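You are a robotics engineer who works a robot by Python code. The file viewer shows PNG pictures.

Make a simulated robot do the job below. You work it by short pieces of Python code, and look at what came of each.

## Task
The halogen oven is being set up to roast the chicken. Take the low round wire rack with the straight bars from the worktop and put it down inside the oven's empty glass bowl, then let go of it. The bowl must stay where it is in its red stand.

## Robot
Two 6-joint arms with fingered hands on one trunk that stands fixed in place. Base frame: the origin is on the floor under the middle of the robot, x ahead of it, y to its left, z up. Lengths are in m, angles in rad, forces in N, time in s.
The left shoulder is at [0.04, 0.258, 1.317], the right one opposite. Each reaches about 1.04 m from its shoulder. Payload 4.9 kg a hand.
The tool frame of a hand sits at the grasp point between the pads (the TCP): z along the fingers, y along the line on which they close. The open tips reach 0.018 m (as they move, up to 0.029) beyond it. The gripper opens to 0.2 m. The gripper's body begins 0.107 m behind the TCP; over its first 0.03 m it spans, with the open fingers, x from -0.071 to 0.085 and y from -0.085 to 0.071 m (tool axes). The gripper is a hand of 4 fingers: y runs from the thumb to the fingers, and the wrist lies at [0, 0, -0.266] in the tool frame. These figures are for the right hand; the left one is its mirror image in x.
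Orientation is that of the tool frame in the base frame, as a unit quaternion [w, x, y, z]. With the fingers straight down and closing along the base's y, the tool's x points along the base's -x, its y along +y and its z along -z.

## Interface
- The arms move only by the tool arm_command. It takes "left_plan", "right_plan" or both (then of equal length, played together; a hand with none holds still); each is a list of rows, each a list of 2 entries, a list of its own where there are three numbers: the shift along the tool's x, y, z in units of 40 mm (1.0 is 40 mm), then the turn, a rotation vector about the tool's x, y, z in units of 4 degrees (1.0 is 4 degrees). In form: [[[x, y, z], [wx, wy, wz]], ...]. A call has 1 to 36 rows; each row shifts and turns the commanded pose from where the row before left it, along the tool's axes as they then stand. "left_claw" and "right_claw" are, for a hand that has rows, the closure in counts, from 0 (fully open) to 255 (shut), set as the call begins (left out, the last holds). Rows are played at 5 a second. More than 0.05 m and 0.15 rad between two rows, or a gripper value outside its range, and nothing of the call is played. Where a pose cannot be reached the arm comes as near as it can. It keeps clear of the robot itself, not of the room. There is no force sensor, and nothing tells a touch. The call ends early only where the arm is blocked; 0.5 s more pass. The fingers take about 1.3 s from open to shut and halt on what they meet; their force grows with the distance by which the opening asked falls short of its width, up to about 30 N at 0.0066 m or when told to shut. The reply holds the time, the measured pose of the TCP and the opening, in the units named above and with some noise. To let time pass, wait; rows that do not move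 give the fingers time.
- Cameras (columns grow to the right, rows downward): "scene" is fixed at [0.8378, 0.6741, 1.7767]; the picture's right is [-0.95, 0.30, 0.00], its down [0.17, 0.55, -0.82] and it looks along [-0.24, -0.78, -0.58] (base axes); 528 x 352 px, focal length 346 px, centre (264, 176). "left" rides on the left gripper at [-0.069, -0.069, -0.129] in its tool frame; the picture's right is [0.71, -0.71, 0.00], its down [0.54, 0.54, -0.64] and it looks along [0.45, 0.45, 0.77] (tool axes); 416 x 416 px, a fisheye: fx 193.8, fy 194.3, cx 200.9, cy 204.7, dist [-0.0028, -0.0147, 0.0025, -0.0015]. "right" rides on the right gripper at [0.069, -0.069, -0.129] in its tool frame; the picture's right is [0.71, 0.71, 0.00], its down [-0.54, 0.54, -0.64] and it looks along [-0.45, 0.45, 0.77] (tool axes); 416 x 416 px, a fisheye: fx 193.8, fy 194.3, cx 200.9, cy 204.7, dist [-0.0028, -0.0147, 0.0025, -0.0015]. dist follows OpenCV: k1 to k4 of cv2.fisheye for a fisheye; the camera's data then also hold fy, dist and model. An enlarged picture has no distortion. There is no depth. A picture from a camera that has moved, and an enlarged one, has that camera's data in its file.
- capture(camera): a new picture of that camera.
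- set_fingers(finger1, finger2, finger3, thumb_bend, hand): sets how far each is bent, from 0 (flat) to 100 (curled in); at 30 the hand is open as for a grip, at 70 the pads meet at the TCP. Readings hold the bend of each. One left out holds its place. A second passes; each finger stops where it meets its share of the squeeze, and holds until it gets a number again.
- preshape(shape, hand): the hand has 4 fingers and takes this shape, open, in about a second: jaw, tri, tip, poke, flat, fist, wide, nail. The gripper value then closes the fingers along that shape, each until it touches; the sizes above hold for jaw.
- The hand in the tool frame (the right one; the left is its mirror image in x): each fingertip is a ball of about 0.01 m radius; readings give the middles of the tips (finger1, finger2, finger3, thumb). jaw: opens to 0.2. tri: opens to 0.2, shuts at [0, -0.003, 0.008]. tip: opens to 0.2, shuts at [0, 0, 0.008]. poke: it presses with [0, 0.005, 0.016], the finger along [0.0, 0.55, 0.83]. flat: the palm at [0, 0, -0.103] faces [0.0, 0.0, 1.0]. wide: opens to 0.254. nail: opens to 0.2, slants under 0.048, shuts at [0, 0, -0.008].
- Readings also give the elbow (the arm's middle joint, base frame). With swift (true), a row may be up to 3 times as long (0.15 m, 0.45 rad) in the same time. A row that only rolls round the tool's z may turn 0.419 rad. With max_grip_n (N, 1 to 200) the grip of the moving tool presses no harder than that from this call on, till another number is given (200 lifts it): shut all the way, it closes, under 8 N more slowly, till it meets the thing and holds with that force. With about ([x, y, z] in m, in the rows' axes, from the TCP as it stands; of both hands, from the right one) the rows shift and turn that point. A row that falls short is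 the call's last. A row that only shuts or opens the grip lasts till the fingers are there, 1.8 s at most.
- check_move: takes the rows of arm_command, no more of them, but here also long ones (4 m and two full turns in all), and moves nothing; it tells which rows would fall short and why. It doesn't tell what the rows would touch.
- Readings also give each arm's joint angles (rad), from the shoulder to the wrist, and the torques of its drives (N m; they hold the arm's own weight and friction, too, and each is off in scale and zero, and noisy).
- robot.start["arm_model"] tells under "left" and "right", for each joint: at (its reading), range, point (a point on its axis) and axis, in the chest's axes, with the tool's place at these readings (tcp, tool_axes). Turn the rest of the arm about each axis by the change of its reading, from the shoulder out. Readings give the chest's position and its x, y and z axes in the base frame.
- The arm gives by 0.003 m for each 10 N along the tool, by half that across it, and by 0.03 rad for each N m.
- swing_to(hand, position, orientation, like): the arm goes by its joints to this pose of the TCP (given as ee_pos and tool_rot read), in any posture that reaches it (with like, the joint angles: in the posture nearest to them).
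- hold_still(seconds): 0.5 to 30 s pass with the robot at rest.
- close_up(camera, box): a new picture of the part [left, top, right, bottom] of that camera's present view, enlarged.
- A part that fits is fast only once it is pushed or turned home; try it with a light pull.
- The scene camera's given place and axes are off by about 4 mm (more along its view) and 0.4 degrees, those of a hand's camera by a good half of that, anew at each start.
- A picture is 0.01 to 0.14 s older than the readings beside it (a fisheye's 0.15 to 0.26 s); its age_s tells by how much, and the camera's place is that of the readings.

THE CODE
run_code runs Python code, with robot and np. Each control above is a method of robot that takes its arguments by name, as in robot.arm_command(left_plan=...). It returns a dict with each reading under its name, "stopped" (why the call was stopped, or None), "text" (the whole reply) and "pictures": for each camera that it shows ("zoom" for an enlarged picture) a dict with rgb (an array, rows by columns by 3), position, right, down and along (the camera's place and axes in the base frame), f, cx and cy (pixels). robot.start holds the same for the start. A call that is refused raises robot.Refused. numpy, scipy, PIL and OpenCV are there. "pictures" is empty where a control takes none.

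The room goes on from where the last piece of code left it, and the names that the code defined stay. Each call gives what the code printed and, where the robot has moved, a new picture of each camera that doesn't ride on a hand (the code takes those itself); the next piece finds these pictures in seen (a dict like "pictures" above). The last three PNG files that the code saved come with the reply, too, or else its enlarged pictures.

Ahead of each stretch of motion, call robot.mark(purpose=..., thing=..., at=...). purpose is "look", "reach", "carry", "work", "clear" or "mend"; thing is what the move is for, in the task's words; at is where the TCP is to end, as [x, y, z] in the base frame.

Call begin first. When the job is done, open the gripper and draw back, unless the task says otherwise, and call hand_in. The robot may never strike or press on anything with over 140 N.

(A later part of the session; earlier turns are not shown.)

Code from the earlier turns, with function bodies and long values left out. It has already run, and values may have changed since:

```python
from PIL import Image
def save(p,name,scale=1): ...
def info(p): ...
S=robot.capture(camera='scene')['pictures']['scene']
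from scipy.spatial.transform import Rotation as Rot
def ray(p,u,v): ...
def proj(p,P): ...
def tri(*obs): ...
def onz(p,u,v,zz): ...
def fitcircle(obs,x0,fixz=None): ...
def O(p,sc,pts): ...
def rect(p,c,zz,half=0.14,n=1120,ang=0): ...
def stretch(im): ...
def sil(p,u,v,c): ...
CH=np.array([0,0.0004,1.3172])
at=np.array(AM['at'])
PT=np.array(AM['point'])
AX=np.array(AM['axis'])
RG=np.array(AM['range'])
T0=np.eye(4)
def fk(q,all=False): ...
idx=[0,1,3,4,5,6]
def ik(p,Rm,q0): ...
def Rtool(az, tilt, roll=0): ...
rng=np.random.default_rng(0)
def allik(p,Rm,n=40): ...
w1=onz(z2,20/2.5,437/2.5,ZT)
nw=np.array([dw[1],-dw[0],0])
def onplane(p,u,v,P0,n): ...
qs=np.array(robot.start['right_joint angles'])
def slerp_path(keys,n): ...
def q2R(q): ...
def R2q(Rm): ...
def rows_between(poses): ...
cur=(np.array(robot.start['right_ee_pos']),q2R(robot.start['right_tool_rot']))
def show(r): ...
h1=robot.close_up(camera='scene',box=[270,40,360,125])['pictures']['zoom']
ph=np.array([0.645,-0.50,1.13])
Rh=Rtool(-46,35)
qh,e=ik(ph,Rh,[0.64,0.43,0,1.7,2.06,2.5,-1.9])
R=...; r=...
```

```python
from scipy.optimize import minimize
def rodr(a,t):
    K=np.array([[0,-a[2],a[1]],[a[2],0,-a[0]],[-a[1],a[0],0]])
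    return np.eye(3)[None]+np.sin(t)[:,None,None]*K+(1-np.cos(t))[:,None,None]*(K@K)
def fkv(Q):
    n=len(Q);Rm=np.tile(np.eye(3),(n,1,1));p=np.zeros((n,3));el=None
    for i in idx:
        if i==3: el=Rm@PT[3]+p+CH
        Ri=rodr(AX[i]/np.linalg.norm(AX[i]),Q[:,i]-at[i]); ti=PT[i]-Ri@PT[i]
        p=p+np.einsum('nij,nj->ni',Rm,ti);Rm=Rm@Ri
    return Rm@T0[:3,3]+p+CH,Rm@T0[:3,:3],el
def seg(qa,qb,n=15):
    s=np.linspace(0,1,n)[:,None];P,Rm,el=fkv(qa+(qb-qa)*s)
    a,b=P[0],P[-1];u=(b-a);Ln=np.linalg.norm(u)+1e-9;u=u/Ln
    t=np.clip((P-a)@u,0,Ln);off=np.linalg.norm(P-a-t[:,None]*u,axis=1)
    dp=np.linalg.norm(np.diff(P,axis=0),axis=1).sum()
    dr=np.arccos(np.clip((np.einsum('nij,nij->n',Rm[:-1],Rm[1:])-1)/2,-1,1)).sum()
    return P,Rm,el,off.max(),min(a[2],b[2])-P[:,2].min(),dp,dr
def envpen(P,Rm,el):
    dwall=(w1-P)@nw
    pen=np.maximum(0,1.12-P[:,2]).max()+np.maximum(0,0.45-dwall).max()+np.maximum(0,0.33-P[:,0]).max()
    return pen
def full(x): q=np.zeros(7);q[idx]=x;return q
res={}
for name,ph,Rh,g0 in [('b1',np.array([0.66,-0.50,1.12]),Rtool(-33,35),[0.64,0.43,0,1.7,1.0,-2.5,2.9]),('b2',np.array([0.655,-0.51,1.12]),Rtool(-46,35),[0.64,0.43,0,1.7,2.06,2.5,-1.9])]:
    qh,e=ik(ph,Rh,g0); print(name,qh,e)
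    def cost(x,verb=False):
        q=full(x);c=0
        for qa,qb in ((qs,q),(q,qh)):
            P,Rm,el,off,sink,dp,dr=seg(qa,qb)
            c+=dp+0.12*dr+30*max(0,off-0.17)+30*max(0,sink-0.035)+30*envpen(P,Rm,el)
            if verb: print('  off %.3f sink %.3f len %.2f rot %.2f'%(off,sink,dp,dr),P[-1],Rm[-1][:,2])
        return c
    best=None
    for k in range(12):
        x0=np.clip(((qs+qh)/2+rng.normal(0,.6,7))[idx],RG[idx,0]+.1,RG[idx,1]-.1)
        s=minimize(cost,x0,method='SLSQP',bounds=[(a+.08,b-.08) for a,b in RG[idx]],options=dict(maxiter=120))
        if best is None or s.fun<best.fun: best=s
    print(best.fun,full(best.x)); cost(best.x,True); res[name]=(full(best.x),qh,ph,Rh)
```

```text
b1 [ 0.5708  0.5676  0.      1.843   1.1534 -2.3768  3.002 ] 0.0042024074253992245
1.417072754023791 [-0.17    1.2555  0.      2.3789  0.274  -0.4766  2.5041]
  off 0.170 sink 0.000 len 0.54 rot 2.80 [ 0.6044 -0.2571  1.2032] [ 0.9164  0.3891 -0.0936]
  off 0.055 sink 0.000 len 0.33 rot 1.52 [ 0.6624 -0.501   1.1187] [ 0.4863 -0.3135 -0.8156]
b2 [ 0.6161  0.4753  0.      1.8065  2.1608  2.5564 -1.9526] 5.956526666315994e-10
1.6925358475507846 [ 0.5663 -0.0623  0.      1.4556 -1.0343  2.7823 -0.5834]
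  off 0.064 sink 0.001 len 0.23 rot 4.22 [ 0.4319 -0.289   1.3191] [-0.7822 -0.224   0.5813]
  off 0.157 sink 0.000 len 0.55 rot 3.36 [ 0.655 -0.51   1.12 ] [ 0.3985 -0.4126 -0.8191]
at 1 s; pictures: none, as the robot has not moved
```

```python
ph=np.array([0.695,-0.55,1.06]); Rh=Rtool(-45,34)
qh,e=ik(ph,Rh,[0.64,0.43,0,1.7,1.0,-2.2,2.9]); print(qh,e)
obst=np.array([[0.77,-0.14,1.10],[0.79,-0.22,1.10],[0.76,-0.27,1.07]])
def cost(x,verb=False):
    q=full(x)
    P,Rm,el,off,sink,dp,dr=seg(qs,q)
    c=dp+0.12*dr+30*max(0,off-0.175)+30*max(0,sink-0.03)+30*envpen(P,Rm,el)+30*max(0,0.27-np.linalg.norm(obst-P[-1],axis=1).min())
    if verb: print('  off %.3f sink %.3f len %.2f rot %.2f'%(off,sink,dp,dr)); print(np.c_[P,Rm[:,:,2],el][::2])
    P,Rm,el,off,sink,dp,dr=seg(q,qh)
    c+=dp+0.12*dr+30*max(0,q[5]+0.5)+30*max(0,q[1]-1.2)
    if verb: print('  off %.3f sink %.3f len %.2f rot %.2f'%(off,sink,dp,dr)); print(np.c_[P,Rm[:,:,2],el][::2])
    return c
best=None
for k in range(14):
    x0=np.clip((res['b1'][0]+rng.normal(0,.3,7))[idx],RG[idx,0]+.1,RG[idx,1]-.1)
    s=minimize(cost,x0,method='SLSQP',bounds=[(a+.08,b-.08) for a,b in RG[idx]],options=dict(maxiter=150))
    if best is None or s.fun<best.fun: best=s
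qB=full(best.x); print(best.fun,qB); cost(best.x,True)
```

```text
[ 0.604   0.5003  0.      1.6094  0.8585 -2.1873  2.972 ] 7.1902613917051924e-09
1.5587770416336126 [ 0.1134  0.4351  0.      2.0803 -1.3638 -0.5     2.4055]
  off 0.155 sink 0.030 len 0.54 rot 2.92
[[ 0.3512 -0.3997  1.2785 -0.0008 -0.0009 -1.     -0.0065 -0.5734  1.5134]
 [ 0.4405 -0.3556  1.251   0.2443  0.2502 -0.9368  0.0299 -0.612   1.4385]
 [ 0.5177 -0.2997  1.2541  0.449   0.5128 -0.7317  0.0623 -0.6297  1.3547]
 [ 0.5788 -0.2566  1.2857  0.6036  0.689  -0.4012  0.0883 -0.6258  1.267 ]
 [ 0.6233 -0.2453  1.3311  0.7105  0.7036 -0.0102  0.1063 -0.6002  1.1808]
 [ 0.6514 -0.2726  1.3685  0.7729  0.5307  0.3479  0.1158 -0.5546  1.1018]
 [ 0.6619 -0.3305  1.3769  0.7871  0.2019  0.5828  0.117  -0.4917  1.035 ]
 [ 0.6519 -0.3994  1.3447  0.7416 -0.204   0.6391  0.1109 -0.415   0.9847]]
  off 0.108 sink 0.000 len 0.42 rot 2.08
[[ 0.6519 -0.3994  1.3447  0.7416 -0.204   0.6391  0.1109 -0.415   0.9847]
 [ 0.6702 -0.4734  1.3271  0.7238 -0.436   0.5348  0.1338 -0.4181  0.9919]
 [ 0.6879 -0.5355  1.2869  0.7076 -0.62    0.3389  0.1559 -0.4213  1.0008]
 [ 0.7022 -0.5774  1.2323  0.6828 -0.726   0.0818  0.1773 -0.4244  1.0111]
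 [ 0.7106 -0.5959  1.1735  0.6407 -0.742  -0.1974  0.1978 -0.4275  1.0229]
 [ 0.7118 -0.5931  1.1206  0.5769 -0.6753 -0.4594  0.2173 -0.4306  1.0361]
 [ 0.7059 -0.5751  1.0816  0.4926 -0.5494 -0.6749  0.2357 -0.4336  1.0506]
 [ 0.695  -0.55    1.06    0.3954 -0.3954 -0.829   0.253  -0.4367  1.0664]]
at 1 s; pictures: none, as the robot has not moved
```

```python
def cost(x,verb=False):
    q=full(x)
    P,Rm,el,off,sink,dp,dr=seg(qs,q)
    c=dp+0.12*dr+30*max(0,off-0.185)+30*max(0,sink-0.04)+30*envpen(P,Rm,el)+30*max(0,1.22-P[-1,2])+30*max(0,0.22-np.linalg.norm(obst-P[-1],axis=1).min())
    if verb: print('  off %.3f sink %.3f len %.2f rot %.2f'%(off,sink,dp,dr)); print(np.c_[P,Rm[:,:,2],el][::2])
    P,Rm,el,off,sink,dp,dr=seg(q,qh)
    c+=dp+0.12*dr+30*max(0,q[5]+0.4)+30*max(0,q[1]-1.25)
    if verb: print('  off %.3f sink %.3f len %.2f rot %.2f'%(off,sink,dp,dr)); print(np.c_[P,Rm[:,:,2],el][::2])
    return c
sols=[]
for k in range(20):
    x0=np.clip((res['b1'][0]+rng.normal(0,.2,7))[idx],RG[idx,0]+.1,RG[idx,1]-.1)
    s=minimize(cost,x0,method='SLSQP',bounds=[(a+.08,b-.08) for a,b in RG[idx]],options=dict(maxiter=200))
    sols.append((s.fun,s.x))
sols.sort(key=lambda t:t[0])
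for f_,x in sols[:5]: print(round(f_,3),full(x))
qB=full(sols[0][1]); cost(sols[0][1],True)
```

```text
1.448 [-0.2809  0.6488  0.      2.3725 -0.6829 -0.407   2.4677]
1.451 [ 0.0785  0.398   0.      2.0322 -0.8097 -0.4098  2.3777]
1.456 [-0.042   0.7389  0.      2.1588 -0.4728 -0.4076  2.2979]
1.47 [-0.0781  0.675   0.      2.254  -0.3259 -0.4224  2.1656]
1.488 [-0.1281  0.9022  0.      2.3381  0.0349 -0.4059  2.3698]
  off 0.164 sink 0.016 len 0.53 rot 2.87
[[ 0.3512 -0.3997  1.2785 -0.0008 -0.0009 -1.     -0.0065 -0.5734  1.5134]
 [ 0.4053 -0.3293  1.2258  0.1064  0.2925 -0.9503  0.0336 -0.6082  1.4492]
 [ 0.4449 -0.2478  1.2043  0.1977  0.5979 -0.7768  0.0618 -0.6273  1.3741]
 [ 0.4773 -0.1812  1.2157  0.3011  0.8208 -0.4853  0.0755 -0.6298  1.2933]
 [ 0.5105 -0.1508  1.2458  0.4438  0.8853 -0.139   0.0738 -0.6157  1.2123]
 [ 0.546  -0.1657  1.2705  0.6267  0.762   0.1633  0.0571 -0.5855  1.1368]
 [ 0.5763 -0.2198  1.2663  0.8149  0.4788  0.3267  0.0277 -0.5407  1.0721]
 [ 0.5875 -0.2947  1.22    0.9479  0.111   0.2988 -0.0109 -0.4832  1.0224]]
  off 0.049 sink 0.002 len 0.36 rot 1.79
[[ 0.5875 -0.2947  1.22    0.9479  0.111   0.2988 -0.0109 -0.4832  1.0224]
 [ 0.6351 -0.3794  1.2009  0.9688 -0.1392  0.2049  0.026  -0.4768  1.0137]
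 [ 0.6674 -0.4529  1.1715  0.9368 -0.346   0.0523  0.0642 -0.4703  1.0098]
 [ 0.6869 -0.5087  1.1365  0.8623 -0.4866 -0.1402  0.1032 -0.4638  1.0109]
 [ 0.6965 -0.5438  1.1021  0.7588 -0.5509 -0.3475  0.1423 -0.4572  1.0171]
 [ 0.6993 -0.5591  1.075   0.6391 -0.5441 -0.5436  0.1808 -0.4504  1.0285]
 [ 0.698  -0.5591  1.0601  0.5147 -0.4838 -0.7078  0.2179 -0.4436  1.0449]
 [ 0.695  -0.55    1.06    0.3954 -0.3954 -0.829   0.253  -0.4367  1.0664]]
at 1 s; pictures: none, as the robot has not moved
```

```python
qB=full(sols[2][1]); cost(sols[2][1],True)
TB=fk(qB)
def ease(n):
    s=np.linspace(0,1,n+1); return 0.35*s+0.65*(3*s**2-2*s**3)
def pose_of(r): return np.array(r['right_ee_pos']),q2R(r['right_tool_rot'])
def steps(rows):
    a=np.array(rows); return (np.linalg.norm(a[:,0],axis=1).max()*.04).round(4),np.radians(np.linalg.norm(a[:,1],axis=1).max()*4).round(3)
try:
    r=robot.swing_to(hand='right',position=TB[:3,3].tolist(),orientation=R2q(TB[:3,:3]),like=qB.tolist()); show(r)
    q=np.array(r['right_joint angles'])
    if np.abs(q-qB).max()<0.1:
        P,Rm,_=fkv(qB+(qh-qB)*ease(18)[:,None])
        rows=rows_between(list(zip(P,Rm))); print(steps(rows))
        ck=robot.check_move(right_plan=rows); print(ck['text'])
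        if 'fall short' not in ck['text']:
            r=robot.arm_command(right_plan=rows); show(r); cmd=(P[-1],Rm[-1])
    R=robot.capture(camera='right')['pictures']['right']; save(R,'R.png',2)
except robot.Refused as ex: print('refused',ex)
```

```text
off 0.182 sink 0.003 len 0.56 rot 2.88
[[ 0.3512 -0.3997  1.2785 -0.0008 -0.0009 -1.     -0.0065 -0.5734  1.5134]
 [ 0.4133 -0.3338  1.2472  0.142   0.3092 -0.9403  0.0276 -0.6065  1.4532]
 [ 0.4662 -0.2637  1.2471  0.2652  0.6126 -0.7446  0.0553 -0.6259  1.3847]
 [ 0.5142 -0.2141  1.2745  0.3881  0.8138 -0.4326  0.0748 -0.6306  1.3111]
 [ 0.5617 -0.2031  1.3112  0.53    0.8443 -0.0787  0.0851 -0.6207  1.2362]
 [ 0.6087 -0.2343  1.3318  0.6917  0.6897  0.2139  0.0857 -0.5963  1.1637]
 [ 0.6484 -0.2962  1.3136  0.848   0.3953  0.3529  0.0774 -0.5586  1.0973]
 [ 0.6698 -0.3655  1.2464  0.9547  0.0495  0.2936  0.0612 -0.509   1.0402]]
  off 0.079 sink 0.000 len 0.34 rot 1.78
[[ 0.6698 -0.3655  1.2464  0.9547  0.0495  0.2936  0.0612 -0.509   1.0402]
 [ 0.6995 -0.4423  1.23    0.9632 -0.1886  0.1915  0.0871 -0.4995  1.035 ]
 [ 0.7163 -0.5046  1.2001  0.9262 -0.3756  0.0318  0.1141 -0.4896  1.0325]
 [ 0.7227 -0.5475  1.1625  0.8536 -0.4946 -0.1635  0.1418 -0.4795  1.033 ]
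 [ 0.7215 -0.57    1.124   0.7552 -0.5421 -0.3684  0.1699 -0.4692  1.0366]
 [ 0.715  -0.5744  1.0913  0.6404 -0.5276 -0.5581  0.1981 -0.4586  1.0434]
 [ 0.7054 -0.5656  1.0692  0.5176 -0.4706 -0.7146  0.2259 -0.4478  1.0533]
 [ 0.695  -0.55    1.06    0.3954 -0.3954 -0.829   0.253  -0.4367  1.0664]]
refused it found no way there; nothing moved
at 1 s; pictures: scene
```

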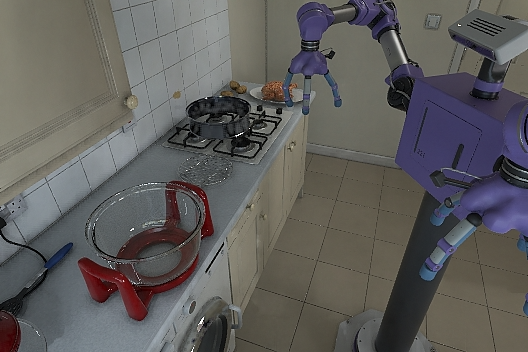

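```python
def sync(P):
    s=np.linspace(0,1,len(P))[:,None]; return np.linalg.norm(P-(P[0]*(1-s)+P[-1]*s),axis=1).max()
for f_,x in sols[:5]:
    P,Rm,el,off,sink,dp,dr=seg(qs,full(x),30); print(full(x),round(off,3),round(sync(P),3),round(sink,3),P[-1])
def mk(lim):
    def cost(x,verb=False):
        q=full(x)
        P,Rm,el,off,sink,dp,dr=seg(qs,q)
        c=dp+0.12*dr+30*max(0,sync(P)-lim)+30*max(0,sink-0.025)+30*envpen(P,Rm,el)+30*max(0,1.22-P[-1,2])+30*max(0,0.22-np.linalg.norm(obst-P[-1],axis=1).min())
        if verb: print('  off %.3f sync %.3f sink %.3f len %.2f rot %.2f'%(off,sync(P),sink,dp,dr)); print(np.c_[P,Rm[:,:,2],el][::2])
        P,Rm,el,off,sink,dp,dr=seg(q,qh)
        c+=dp+0.12*dr+30*max(0,q[5]+0.35)+30*max(0,q[1]-1.25)
        if verb: print('  off %.3f sink %.3f len %.2f rot %.2f'%(off,sink,dp,dr)); print(np.c_[P,Rm[:,:,2],el][::2])
        return c
    return cost
cands={}
for lim in (0.17,0.13):
    cost=mk(lim); ss=[]
    for k in range(16):
        x0=np.clip((sols[k%5][1]+rng.normal(0,.25,6)),RG[idx,0]+.1,RG[idx,1]-.1)
        s=minimize(cost,x0,method='SLSQP',bounds=[(a+.1,b-.1) for a,b in RG[idx]],options=dict(maxiter=200))
        ss.append((s.fun,s.x))
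    ss.sort(key=lambda t:t[0]); cands[lim]=ss
    for f_,x in ss[:3]: print(lim,round(f_,3),full(x))
    cost(ss[0][1],True)
```

```text
[-0.2809  0.6488  0.      2.3725 -0.6829 -0.407   2.4677] 0.164 0.191 0.016 [ 0.5875 -0.2947  1.22  ]
[ 0.0785  0.398   0.      2.0322 -0.8097 -0.4098  2.3777] 0.18 0.187 0.0 [ 0.6996 -0.3888  1.245 ]
[-0.042   0.7389  0.      2.1588 -0.4728 -0.4076  2.2979] 0.182 0.187 0.003 [ 0.6698 -0.3655  1.2464]
[-0.0781  0.675   0.      2.254  -0.3259 -0.4224  2.1656] 0.185 0.193 0.011 [ 0.6455 -0.3246  1.2497]
[-0.1281  0.9022  0.      2.3381  0.0349 -0.4059  2.3698] 0.174 0.185 0.001 [ 0.6196 -0.2716  1.2393]
0.17 1.448 [ 0.104   0.3299  0.      1.9253 -1.526  -0.3509  2.6864]
0.17 1.449 [ 0.215   0.1176  0.      1.8322 -1.557  -0.5186  2.6353]
0.17 1.46 [ 0.0399  0.7094  0.      1.9015 -1.0375 -0.35    2.6783]
  off 0.117 sync 0.154 sink 0.000 len 0.50 rot 2.83
[[ 0.3512 -0.3997  1.2785 -0.0008 -0.0009 -1.     -0.0065 -0.5734  1.5134]
 [ 0.4458 -0.3646  1.2519  0.2476  0.2469 -0.9369  0.0319 -0.6137  1.4336]
 [ 0.5298 -0.3204  1.2496  0.4583  0.4949 -0.7382  0.0658 -0.6304  1.344 ]
 [ 0.5995 -0.2877  1.2677  0.6247  0.6534 -0.4276  0.0925 -0.6226  1.2508]
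 [ 0.6536 -0.2809  1.2924  0.7487  0.6592 -0.0696  0.1102 -0.5907  1.1607]
 [ 0.6909 -0.3029  1.3057  0.8313  0.4957  0.2514  0.1184 -0.5368  1.08  ]
 [ 0.709  -0.3448  1.2924  0.8664  0.1958  0.4594  0.1176 -0.4645  1.0147]
 [ 0.7048 -0.3892  1.2465  0.8418 -0.1712  0.5119  0.1093 -0.3786  0.9695]]
  off 0.105 sink 0.000 len 0.37 rot 2.02
[[ 0.7048 -0.3892  1.2465  0.8418 -0.1712  0.5119  0.1093 -0.3786  0.9695]
 [ 0.7113 -0.4642  1.2514  0.789  -0.4075  0.4597  0.1334 -0.3871  0.9783]
 [ 0.7174 -0.5292  1.2291  0.7398 -0.6035  0.2974  0.1566 -0.3956  0.989 ]
 [ 0.7221 -0.5741  1.1883  0.6909 -0.7206  0.0582  0.1786 -0.404   1.0014]
 [ 0.7234 -0.5942  1.1409  0.6359 -0.7419 -0.2127  0.1994 -0.4123  1.0155]
 [ 0.7195 -0.5917  1.0986  0.5684 -0.6751 -0.4702  0.2188 -0.4206  1.0311]
 [ 0.7096 -0.5738  1.0704  0.4865 -0.5475 -0.6809  0.2367 -0.4287  1.0481]
 [ 0.695  -0.55    1.06    0.3954 -0.3954 -0.829   0.253  -0.4367  1.0664]]
0.13 1.621 [-0.0025  1.0497  0.      1.8795 -1.5907 -0.35    2.827 ]
0.13 1.631 [ 0.0119  1.0725  0.      1.8964 -1.5409 -0.35    2.8465]
0.13 1.633 [-0.0412  1.2496  0.      1.9143 -1.231  -0.3506  2.8067]
  off 0.095 sync 0.130 sink 0.025 len 0.45 rot 2.21
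[[ 0.3512 -0.3997  1.2785 -0.0008 -0.0009 -1.     -0.0065 -0.5734  1.5134]
 [ 0.4437 -0.3888  1.2586  0.2479  0.1393 -0.9587  0.0217 -0.6003  1.4676]
 [ 0.5284 -0.372   1.2536  0.4734  0.2953 -0.8299  0.0455 -0.619   1.4159]
 [ 0.6006 -0.3607  1.2619  0.662   0.4193 -0.6213  0.0638 -0.6291  1.3601]
 [ 0.6565 -0.3635  1.2772  0.8049  0.4735 -0.3577  0.0759 -0.6303  1.3018]
 [ 0.6934 -0.3845  1.2913  0.8956  0.4386 -0.0744  0.0813 -0.6225  1.243 ]
 [ 0.7087 -0.4219  1.2959  0.9288  0.3169  0.1924  0.0801 -0.6061  1.1855]
 [ 0.7007 -0.4688  1.2852  0.9006  0.1305  0.4145  0.0724 -0.5813  1.1314]]
  off 0.220 sink 0.000 len 0.58 rot 2.68
[[ 0.7007 -0.4688  1.2852  0.9006  0.1305  0.4145  0.0724 -0.5813  1.1314]
 [ 0.6931 -0.5464  1.3346  0.811  -0.159   0.563   0.0904 -0.5658  1.1102]
 [ 0.6807 -0.6295  1.3366  0.6997 -0.48    0.5292  0.1121 -0.5483  1.0921]
 [ 0.6715 -0.6923  1.2935  0.5968 -0.7353  0.3212  0.137  -0.5291  1.0779]
 [ 0.6705 -0.7154  1.2226  0.5217 -0.8531  0.0011  0.1642 -0.5081  1.0679]
 [ 0.6772 -0.6929  1.1475  0.4741 -0.8108 -0.3433  0.1932 -0.4857  1.0625]
 [ 0.6872 -0.6322  1.0895  0.4378 -0.6375 -0.634   0.223  -0.4618  1.0619]
 [ 0.695  -0.55    1.06    0.3954 -0.3954 -0.829   0.253  -0.4367  1.0664]]
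at 1 s; pictures: none, as the robot has not moved
```

```python
done=False
for x in [cands[0.17][2][1],cands[0.17][0][1],cands[0.17][1][1]]:
    qB=full(x); TB=fk(qB); print(qB,TB[:3,3])
    try:
        r=robot.swing_to(hand='right',position=TB[:3,3].tolist(),orientation=R2q(TB[:3,:3]),like=qB.tolist()); show(r); done=True; break
    except robot.Refused as ex: print('refused',ex)
if done:
    q=np.array(r['right_joint angles'])
    if np.abs(q-qB).max()<0.1:
        P,Rm,_=fkv(qB+(qh-qB)*ease(20)[:,None])
        rows=rows_between(list(zip(P,Rm))); print(steps(rows))
        ck=robot.check_move(right_plan=rows); print(ck['text'])
        if 'would fall short' not in ck['text']:
            r=robot.arm_command(right_plan=rows); show(r); cmd=(P[-1],Rm[-1])
    R=robot.capture(camera='right')['pictures']['right']; save(R,'R.png',2)
```

```text
[ 0.0399  0.7094  0.      1.9015 -1.0375 -0.35    2.6783] [ 0.7151 -0.4584  1.22  ]
refused it found no way there; nothing moved
[ 0.104   0.3299  0.      1.9253 -1.526  -0.3509  2.6864] [ 0.7048 -0.3892  1.2465]
refused it found no way there; nothing moved
[ 0.215   0.1176  0.      1.8322 -1.557  -0.5186  2.6353] [ 0.7236 -0.3977  1.2496]
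refused it found no way there; nothing moved
at 1 s; pictures: scene
```

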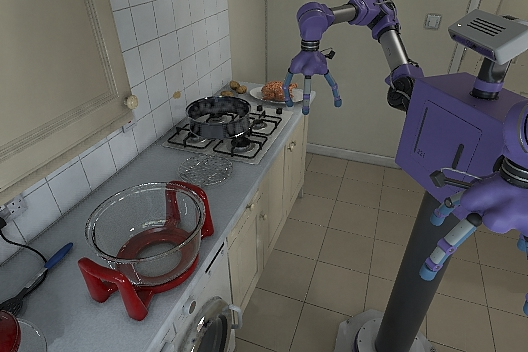

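```python
for x in [cands[0.17][2][1],sols[0][1],res['b1'][0][idx]]:
    qB=full(x)
    Q=np.r_[qs+(qB-qs)*np.linspace(0,1,24)[:,None],(qB+(qh-qB)*np.linspace(0,1,14)[:,None])[1:]]
    P,Rm,_=fkv(Q)
    rows=rows_between([cur]+list(zip(P[1:],Rm[1:]))); print(len(rows),steps(rows))
    ck=robot.check_move(right_plan=rows); print(ck['text'],'\n')
```

```text
36 (np.float64(0.0415), np.float64(0.178))
right hand would fall short: row 8, 9, 10, 11, 12, 13, 14, 15, 16, 17, 18, 19, 20, 21, 22, 23, 24, 25, 26, 27, 28, 29, 30, 31, 32, 33, 34, 35, 36 (row 8: the arm can't take that pose from this posture; short by 0.01 m and 0.052 rad; another posture of the arm reaches the last pose)
right fingertips at the last pose, as now bent (base frame): [[0.76, -0.618, 1.114], [0.663, -0.592, 1.049], [0.671, -0.529, 1.023], [0.732, -0.523, 1.05]] 

36 (np.float64(0.0548), np.float64(0.162))
right hand would fall short: row 8, 9, 10, 11, 12, 13, 14, 15, 16, 17, 18, 19, 20, 21, 22, 23, 24, 25, 26, 27, 28, 29, 30, 31, 32, 33, 34, 35, 36 (row 8: the arm can't take that pose from this posture; short by 0.023 m and 0.122 rad; another posture of the arm reaches the last pose)
right fingertips at the last pose, as now bent (base frame): [[0.761, -0.619, 1.114], [0.663, -0.592, 1.049], [0.671, -0.529, 1.023], [0.732, -0.523, 1.05]] 

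36 (np.float64(0.0626), np.float64(0.164))
right hand would fall short: row 13, 14, 29, 30, 31, 32, 33, 34, 35, 36 (row 13: the arm can't take that pose from this posture; short by 0.016 m and 0.122 rad; another posture of the arm reaches the last pose)
right fingertips at the last pose, as now bent (base frame): [[0.76, -0.619, 1.114], [0.663, -0.592, 1.049], [0.671, -0.529, 1.023], [0.732, -0.523, 1.05]]
at 1 s; pictures: scene
```

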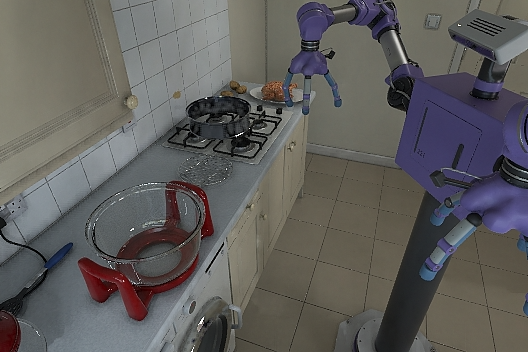

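```python
done=False
qB0=full(cands[0.17][2][1])
for s_ in (0.7,0.6,0.5):
    qB=qs+(qB0-qs)*s_; TB=fk(qB); P,Rm,el,off,sink,dp,dr=seg(qs,qB); print(qB,TB[:3,3],TB[:3,2],round(off,3),round(sink,3))
    try:
        r=robot.swing_to(hand='right',position=TB[:3,3].tolist(),orientation=R2q(TB[:3,:3]),like=qB.tolist()); show(r); done=True; break
    except robot.Refused as ex: print('refused',ex)
```

```text
[ 0.1467  1.1365  0.      1.9892 -1.1859  0.34    2.437 ] [ 0.6767 -0.3251  1.3032] [0.8153 0.5704 0.1001] 0.06 0.025
stopped None
clock 7.0
right_ee_pos [0.6756, -0.3246, 1.3017]
right_tool_rot [0.29, 0.354, 0.57, 0.682]
right_finger_gap 0.1014
right_bend [30.0, 58.0, 100.0, 58.0]
right_fingertips [[0.1092, -0.0002, 0.0082], [0.0004, 0.0401, 0.0079], [0.0261, -0.0003, -0.0581], [0.0001, -0.0391, 0.008]]
right_joint angles [-0.34, 2.005, 0.0, 1.988, 1.321, 0.71, 0.26]
right_joint torques [16.96, 17.67, 0.15, -3.76, 0.41, 1.37, 0.27]
at 7 s; pictures: scene
```

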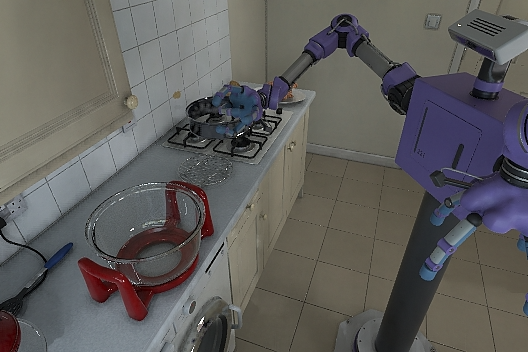

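```python
qc=np.array(r['right_joint angles']); T=fk(qc); print(T[:3,3],r['right_ee_pos'],np.degrees(Rot.from_matrix(T[:3,:3].T@q2R(r['right_tool_rot'])).magnitude()),r['right_elbow'],fk(qc,True)[1][3])
P,Rm,el,off,sink,dp,dr=seg(qs,qc,30); print('linear path',off,sync(P),sink,dp,dr)
for q in allik(*pose_of(r),60):
    P,Rm,el,off,sink,dp,dr=seg(qs,q,30); P2,Rm2,el2,off2,sink2,dp2,dr2=seg(qc,q,30)
    print(q,'elb',el[-1],'from start %.3f %.3f'%(off,sink),'from here %.3f %.3f'%(off2,sink2))
print(r['text'])
h1=robot.close_up(camera='scene',box=[200,0,440,160])['pictures']['zoom']; save(h1,'z1.png',2.5)
R1=robot.capture(camera='right')['pictures']['right']; save(R1,'R.png',2)
```

```text
[ 0.6762 -0.3248  1.303 ] [0.6756, -0.3246, 1.3017] 0.10557292880232957 [0.1227, -0.5979, 1.455] [ 0.1233 -0.5962  1.4543]
linear path 0.21268790868141943 0.21723489968476434 0.010590253077192635 0.621783272194698 2.7080091721121384
[-0.3391  1.9993  0.      1.9909 -1.4552 -0.7045 -2.5225] elb [ 0.1225 -0.5971  1.4525] from start 0.064 0.036 from here 0.159 0.151
[-0.3391  1.9997  0.      1.9911  1.3234  0.7048  0.2549] elb [ 0.1225 -0.5971  1.4526] from start 0.213 0.011 from here 0.000 0.000
[ 0.1401  1.1426  0.      1.991  -1.1628  0.3353  2.4214] elb [ 0.0941 -0.5972  1.1684] from start 0.062 0.026 from here 0.063 0.025
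[ 0.1401  1.143   0.      1.991   2.1478 -0.335  -0.5512] elb [ 0.0941 -0.5972  1.1685] from start 0.273 0.003 from here 0.078 0.014
clock: 7.0
left_ee_pos: [0.3281, 0.3637, 1.2785]
left_tool_rot: [0.0, 0.0, 1.0, 0.001]
left_finger_gap: 0.1998
left_shape: jaw
left_bend: [30.0, 30.0, 30.0, 30.0]
left_fingertips: [[-0.1098, -0.0005, 0.0082], [0.0, 0.1103, 0.0084], [0.1107, 0.0003, 0.0077], [-0.0004, -0.1098, 0.0077]]
left_joint angles: [0.419, 2.278, 0.0, 2.281, -1.333, 1.801, -1.613]
left_joint torques: [6.11, 11.08, -0.06, -8.27, 0.07, -0.16, -0.17]
left_elbow: [-0.0277, 0.5436, 1.5513]
right_ee_pos: [0.6756, -0.3246, 1.3017]
right_tool_rot: [0.29, 0.354, 0.57, 0.682]
right_finger_gap: 0.1014
right_shape: fingers
right_bend: [30.0, 58.0, 100.0, 58.0]
right_fingertips: [[0.1092, -0.0002, 0.0082], [0.0004, 0.0401, 0.0079], [0.0261, -0.0003, -0.0581], [0.0001, -0.0391, 0.008]]
right_joint angles: [-0.34, 2.005, 0.0, 1.988, 1.321, 0.71, 0.26]
right_joint torques: [16.96, 17.67, 0.15, -3.76, 0.41, 1.37, 0.27]
right_elbow: [0.1227, -0.5979, 1.455]
chest position: [-0.0001, 0.0003, 1.3172]
chest axes: [[1.0, 0.0, 0.0], [0.0, 1.0, 0.0001], [0.0, -0.0001, 1.0]]
at 7 s; pictures: z1.png, R.png
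```

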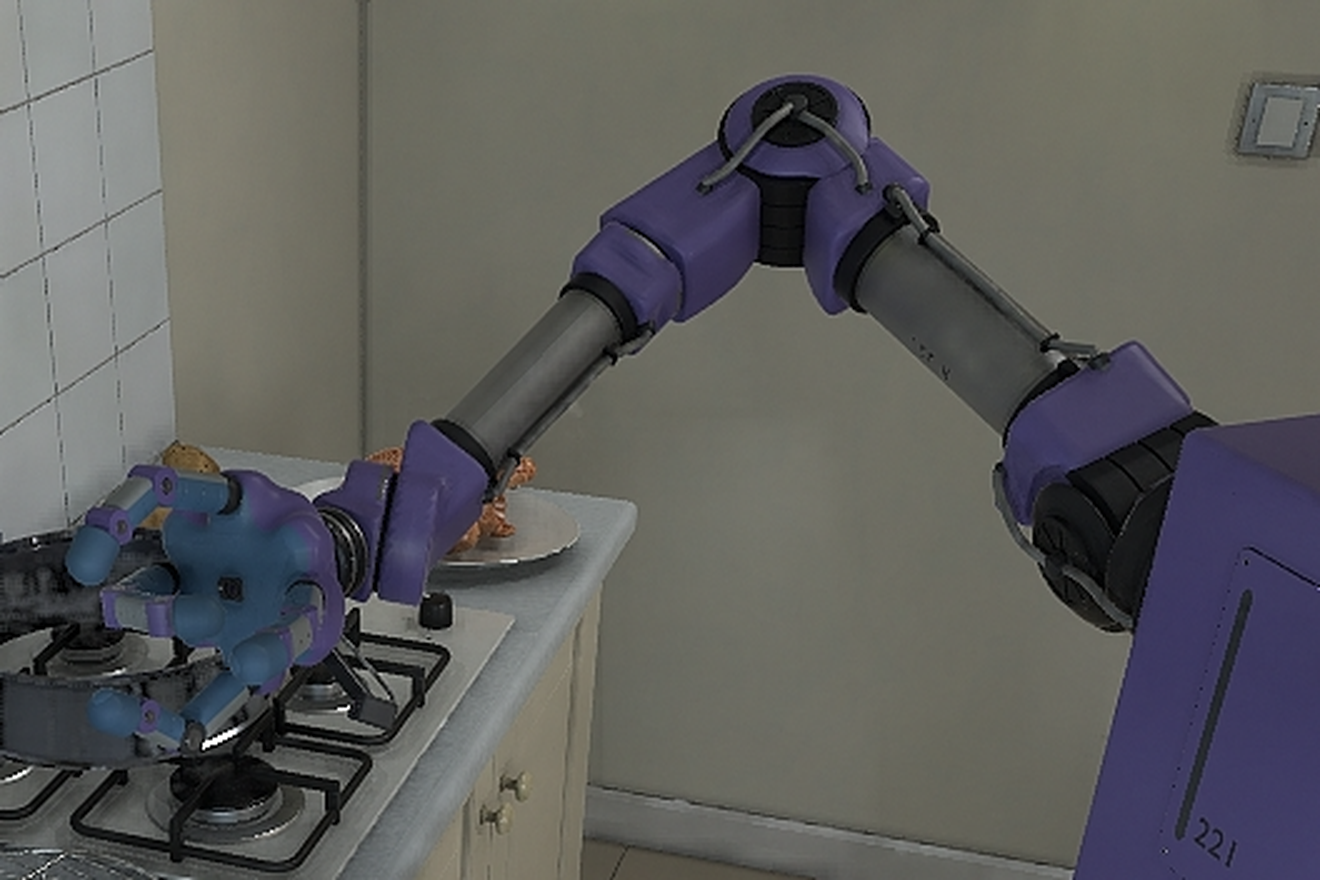

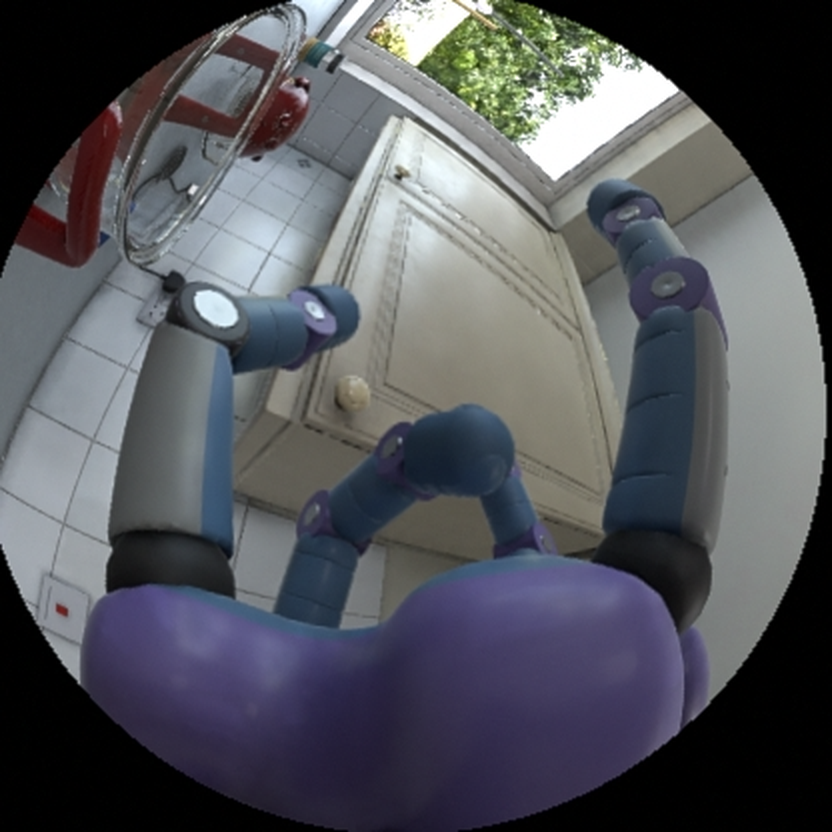

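```python
for ph,az,t in [((0.695,-0.55,1.07),-48,34),((0.68,-0.53,1.11),-45,36),((0.68,-0.53,1.13),-40,45)]:
    ph=np.array(ph); Rh=Rtool(az,t)
    qh,e=ik(ph,Rh,[0.64,0.43,0,1.7,2.06,2.5,-1.9]); print(qh,e)
    P,Rm,el,off,sink,dp,dr=seg(qc,qh,15); print('off %.3f sync %.3f sink %.3f len %.2f rot %.2f'%(off,sync(P),sink,dp,dr)); print(np.c_[P,Rm[:,:,2],el][::2])
# cupboard knob from two views
print(tri((S,330/2.5,255/2.5),(R1,352/2,393/2)))
```

```text
[ 0.6347  0.4783  0.      1.597   2.3802  2.2417 -1.7171] 1.4359554659968228e-15
off 0.412 sync 0.413 sink 0.000 len 1.06 rot 3.47
[[ 0.6762 -0.3248  1.303   0.813   0.5736  0.1     0.1233 -0.5962  1.4543]
 [ 0.6742 -0.4357  1.4243  0.8085  0.2974  0.5078  0.0881 -0.6222  1.3891]
 [ 0.6387 -0.5734  1.4859  0.6679 -0.1165  0.7351  0.0727 -0.6309  1.3144]
 [ 0.5934 -0.7033  1.4679  0.4633 -0.5512  0.6939  0.079  -0.6219  1.2385]
 [ 0.5678 -0.7868  1.3775  0.2948 -0.8715  0.3918  0.1061 -0.5956  1.1697]
 [ 0.5813 -0.7933  1.2493  0.2343 -0.9699 -0.0664  0.1502 -0.5533  1.1153]
 [ 0.6318 -0.7106  1.1321  0.2847 -0.8042 -0.5218  0.205  -0.4971  1.081 ]
 [ 0.695  -0.55    1.07    0.3742 -0.4155 -0.829   0.2629 -0.4295  1.0699]]
[ 0.6341  0.4849  0.      1.7171  2.3063  2.3697 -1.838 ] 1.5485286713089792e-08
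off 0.396 sync 0.399 sink 0.000 len 1.02 rot 3.50
[[ 0.6762 -0.3248  1.303   0.813   0.5736  0.1     0.1233 -0.5962  1.4543]
 [ 0.669  -0.4259  1.4264  0.7968  0.31    0.5187  0.0882 -0.6221  1.3894]
 [ 0.6303 -0.5559  1.4917  0.6485 -0.1006  0.7545  0.0727 -0.6309  1.3151]
 [ 0.5836 -0.6806  1.4786  0.4427 -0.539   0.7166  0.0789 -0.6221  1.2396]
 [ 0.5576 -0.7614  1.3943  0.2813 -0.8662  0.4129  0.1058 -0.5962  1.1709]
 [ 0.5709 -0.7674  1.2733  0.2362 -0.9705 -0.0484  0.1496 -0.5544  1.1165]
 [ 0.6203 -0.6865  1.1641  0.3067 -0.8069 -0.5048  0.2042 -0.4987  1.0821]
 [ 0.68   -0.53    1.11    0.4157 -0.4156 -0.809   0.2621 -0.4316  1.0707]]
[ 0.544   0.5346  0.      1.8432  2.4436  2.1711 -1.7278] 1.3499783039799887e-11
off 0.347 sync 0.352 sink 0.000 len 0.90 rot 3.19
[[ 0.6762 -0.3248  1.303   0.813   0.5736  0.1     0.1233 -0.5962  1.4543]
 [ 0.6709 -0.4151  1.4123  0.8132  0.3241  0.4834  0.0897 -0.6215  1.3913]
 [ 0.6415 -0.5313  1.4717  0.707  -0.0604  0.7046  0.0731 -0.6308  1.3196]
 [ 0.6054 -0.6444  1.4638  0.5514 -0.4751  0.6857  0.0756 -0.6237  1.2459]
 [ 0.5847 -0.7205  1.3935  0.4264 -0.7962  0.4292  0.0966 -0.6005  1.1772]
 [ 0.5942 -0.7319  1.288   0.391  -0.9201  0.0212  0.1334 -0.5623  1.1201]
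 [ 0.6325 -0.6659  1.1875  0.4491 -0.7981 -0.4016  0.1813 -0.5106  1.0797]
 [ 0.68   -0.53    1.13    0.5417 -0.4545 -0.7071  0.2343 -0.4478  1.0595]]
(array([ 0.9235, -0.3423,  1.3707]), [0.0007, 0.0007])
at 7 s; pictures: none, as the robot has not moved
```

```python
for ph,az,t in [((0.695,-0.55,1.07),-45,34),((0.68,-0.53,1.11),-38,36),((0.68,-0.53,1.13),-35,45),((0.70,-0.50,1.15),-30,50)]:
    ph=np.array(ph); Rh=Rtool(az,t)
    qh,e=ik(ph,Rh,[0.64,0.43,0,1.7,1.0,-2.2,2.9]); print(qh,e)
    P,Rm,el,off,sink,dp,dr=seg(qc,qh,15); print('off %.3f sync %.3f sink %.3f len %.2f rot %.2f'%(off,sync(P),sink,dp,dr)); print(np.c_[P,Rm[:,:,2],el][::2])
```

```text
[ 0.6207  0.5015  0.      1.6116  0.8763 -2.2155  2.983 ] 1.0317175877712379e-06
off 0.091 sync 0.135 sink 0.002 len 0.43 rot 2.58
[[ 0.6762 -0.3248  1.303   0.813   0.5736  0.1     0.1233 -0.5962  1.4543]
 [ 0.6973 -0.3961  1.281   0.896   0.443  -0.0311  0.0885 -0.6219  1.3902]
 [ 0.7136 -0.4714  1.2473  0.9513  0.2614 -0.1637  0.0729 -0.6309  1.3168]
 [ 0.7218 -0.5377  1.2031  0.9498  0.0656 -0.3059  0.0783 -0.6226  1.2419]
 [ 0.7218 -0.5826  1.1527  0.8814 -0.1071 -0.4601  0.104  -0.5977  1.1735]
 [ 0.7159 -0.5983  1.1054  0.7528 -0.2352 -0.6147  0.1465 -0.5571  1.1188]
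 [ 0.7063 -0.5851  1.0738  0.5823 -0.3224 -0.7463  0.1999 -0.5027  1.0833]
 [ 0.695  -0.55    1.07    0.3954 -0.3954 -0.829   0.257  -0.4371  1.0701]]
[ 0.6024  0.5516  0.      1.7454  1.0221 -2.2938  2.9735] 5.383093824140044e-09
off 0.058 sync 0.108 sink 0.006 len 0.35 rot 2.49
[[ 0.6762 -0.3248  1.303   0.813   0.5736  0.1     0.1233 -0.5962  1.4543]
 [ 0.6935 -0.3857  1.2765  0.89    0.4537 -0.0462  0.0892 -0.6213  1.3926]
 [ 0.7063 -0.4484  1.2418  0.937   0.2921 -0.1915  0.0732 -0.6308  1.3219]
 [ 0.7118 -0.5027  1.2012  0.9331  0.1196 -0.3392  0.0772 -0.6242  1.2494]
 [ 0.7102 -0.5398  1.1594  0.8722 -0.0367 -0.4879  0.1006 -0.6019  1.1825]
 [ 0.703  -0.5553  1.1242  0.7614 -0.1633 -0.6274  0.1403 -0.5648  1.1277]
 [ 0.6923 -0.5501  1.1049  0.6174 -0.2652 -0.7406  0.1914 -0.5146  1.0904]
 [ 0.68   -0.53    1.11    0.4632 -0.3619 -0.809   0.2471 -0.4532  1.0739]]
[ 0.5153  0.6034  0.      1.8625  0.8986 -2.1033  2.8715] 2.8977616465874244e-13
off 0.034 sync 0.079 sink 0.003 len 0.30 rot 2.37
[[ 0.6762 -0.3248  1.303   0.813   0.5736  0.1     0.1233 -0.5962  1.4543]
 [ 0.6878 -0.3725  1.2734  0.877   0.4787 -0.0411  0.0907 -0.6207  1.3946]
 [ 0.6987 -0.4229  1.2395  0.9241  0.3394 -0.1755  0.0739 -0.6306  1.3266]
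 [ 0.7062 -0.4699  1.2041  0.9367  0.1752 -0.3032  0.0744 -0.6257  1.2563]
 [ 0.7084 -0.5072  1.1707  0.9051  0.0067 -0.4251  0.0923 -0.606   1.1897]
 [ 0.7047 -0.5304  1.1435  0.8291 -0.1499 -0.5387  0.1253 -0.5725  1.1329]
 [ 0.6952 -0.5376  1.1281  0.7161 -0.2867 -0.6364  0.1695 -0.5263  1.0905]
 [ 0.68   -0.53    1.13    0.5792 -0.4056 -0.7071  0.22   -0.4694  1.066 ]]
[ 0.5248  0.5314  0.      1.8949  0.7864 -2.0075  2.7398] 1.023894339937274e-12
off 0.025 sync 0.077 sink 0.004 len 0.27 rot 2.24
[[ 0.6762 -0.3248  1.303   0.813   0.5736  0.1     0.1233 -0.5962  1.4543]
 [ 0.6855 -0.369   1.2755  0.8728  0.4874 -0.0256  0.0898 -0.6216  1.391 ]
 [ 0.6968 -0.4146  1.244   0.9227  0.3578 -0.1434  0.0731 -0.6308  1.3191]
 [ 0.7074 -0.4564  1.2118  0.946   0.2007 -0.2545  0.075  -0.6236  1.2451]
 [ 0.7149 -0.4891  1.1823  0.9317  0.0345 -0.3615  0.0952 -0.6002  1.176 ]
 [ 0.7171 -0.5083  1.1591  0.8765 -0.124  -0.4652  0.1309 -0.5618  1.1182]
 [ 0.7126 -0.5118  1.1467  0.784  -0.264  -0.5619  0.1777 -0.5098  1.0768]
 [ 0.7    -0.5     1.15    0.6634 -0.383  -0.6428  0.2296 -0.4468  1.0553]]
at 7 s; pictures: none, as the robot has not moved
```

```python
ph=np.array([0.69,-0.545,1.075]); Rh=Rtool(-41,35)
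qh,e=ik(ph,Rh,[0.64,0.43,0,1.7,1.0,-2.2,2.9]); print(qh,e)
try:
    r=robot.swing_to(hand='right',position=ph.tolist(),orientation=R2q(Rh),like=qh.tolist()); show(r); cmd=(ph,Rh)
    R2=robot.capture(camera='right')['pictures']['right']; save(R2,'R.png',2)
except robot.Refused as ex: print('refused',ex)
```

```text
[ 0.5864  0.5347  0.      1.6664  0.921  -2.1923  2.9379] 1.4104788743259563e-07
stopped None
clock 12.8
right_ee_pos [0.6905, -0.5462, 1.0747]
right_tool_rot [0.104, 0.893, -0.334, 0.284]
right_finger_gap 0.1014
right_bend [30.0, 58.0, 100.0, 58.0]
right_fingertips [[0.1092, -0.0002, 0.0082], [0.0004, 0.0401, 0.0079], [0.0261, -0.0003, -0.0581], [0.0001, -0.0391, 0.008]]
right_joint angles [0.585, 0.536, 0.0, 1.67, 0.922, -2.189, 2.939]
right_joint torques [23.6, 11.33, 0.07, 8.61, -0.75, 0.24, 0.25]
at 13 s; pictures: scene, R.png
```

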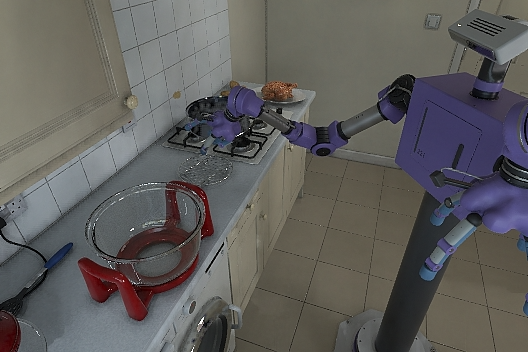

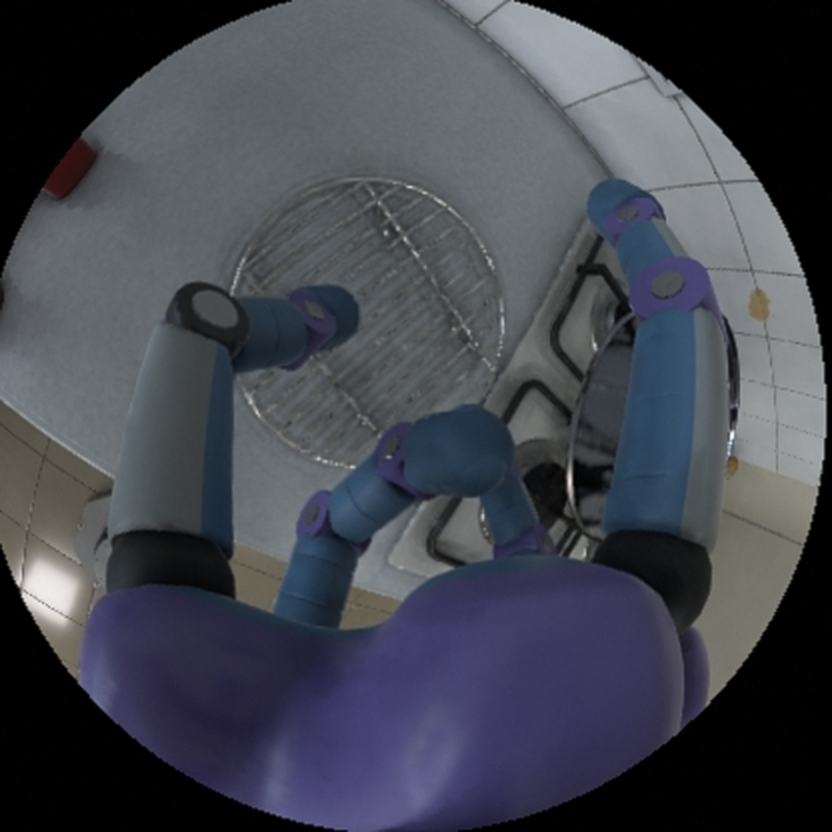

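```python
zr2=robot.close_up(camera='right',box=[108,82,264,238])['pictures']['zoom']; save(zr2,'z1.png',2.5); print(info(zr2))
ang=np.radians(-53.7)
Image.fromarray(stretch(rect(zr2,(0.716,-0.587),0.937,ang=ang))).save('z2.png')
h1=robot.close_up(camera='scene',box=[170,80,290,190])['pictures']['zoom']; save(h1,'z3.png',2.5)
```

```text
{'position': array([ 0.7232, -0.4806,  1.22  ]), 'right': array([-0.0289, -0.9137,  0.4056]), 'down': array([-0.9694,  0.1244,  0.2113]), 'along': array([-0.2435, -0.387 , -0.8893]), 'f': 408.7, 'cx': 253.5, 'cy': 336.4, 'age_s': 0.195, 'rgb': (416, 416, 3)}
at 13 s; pictures: z1.png, z2.png, z3.png
```

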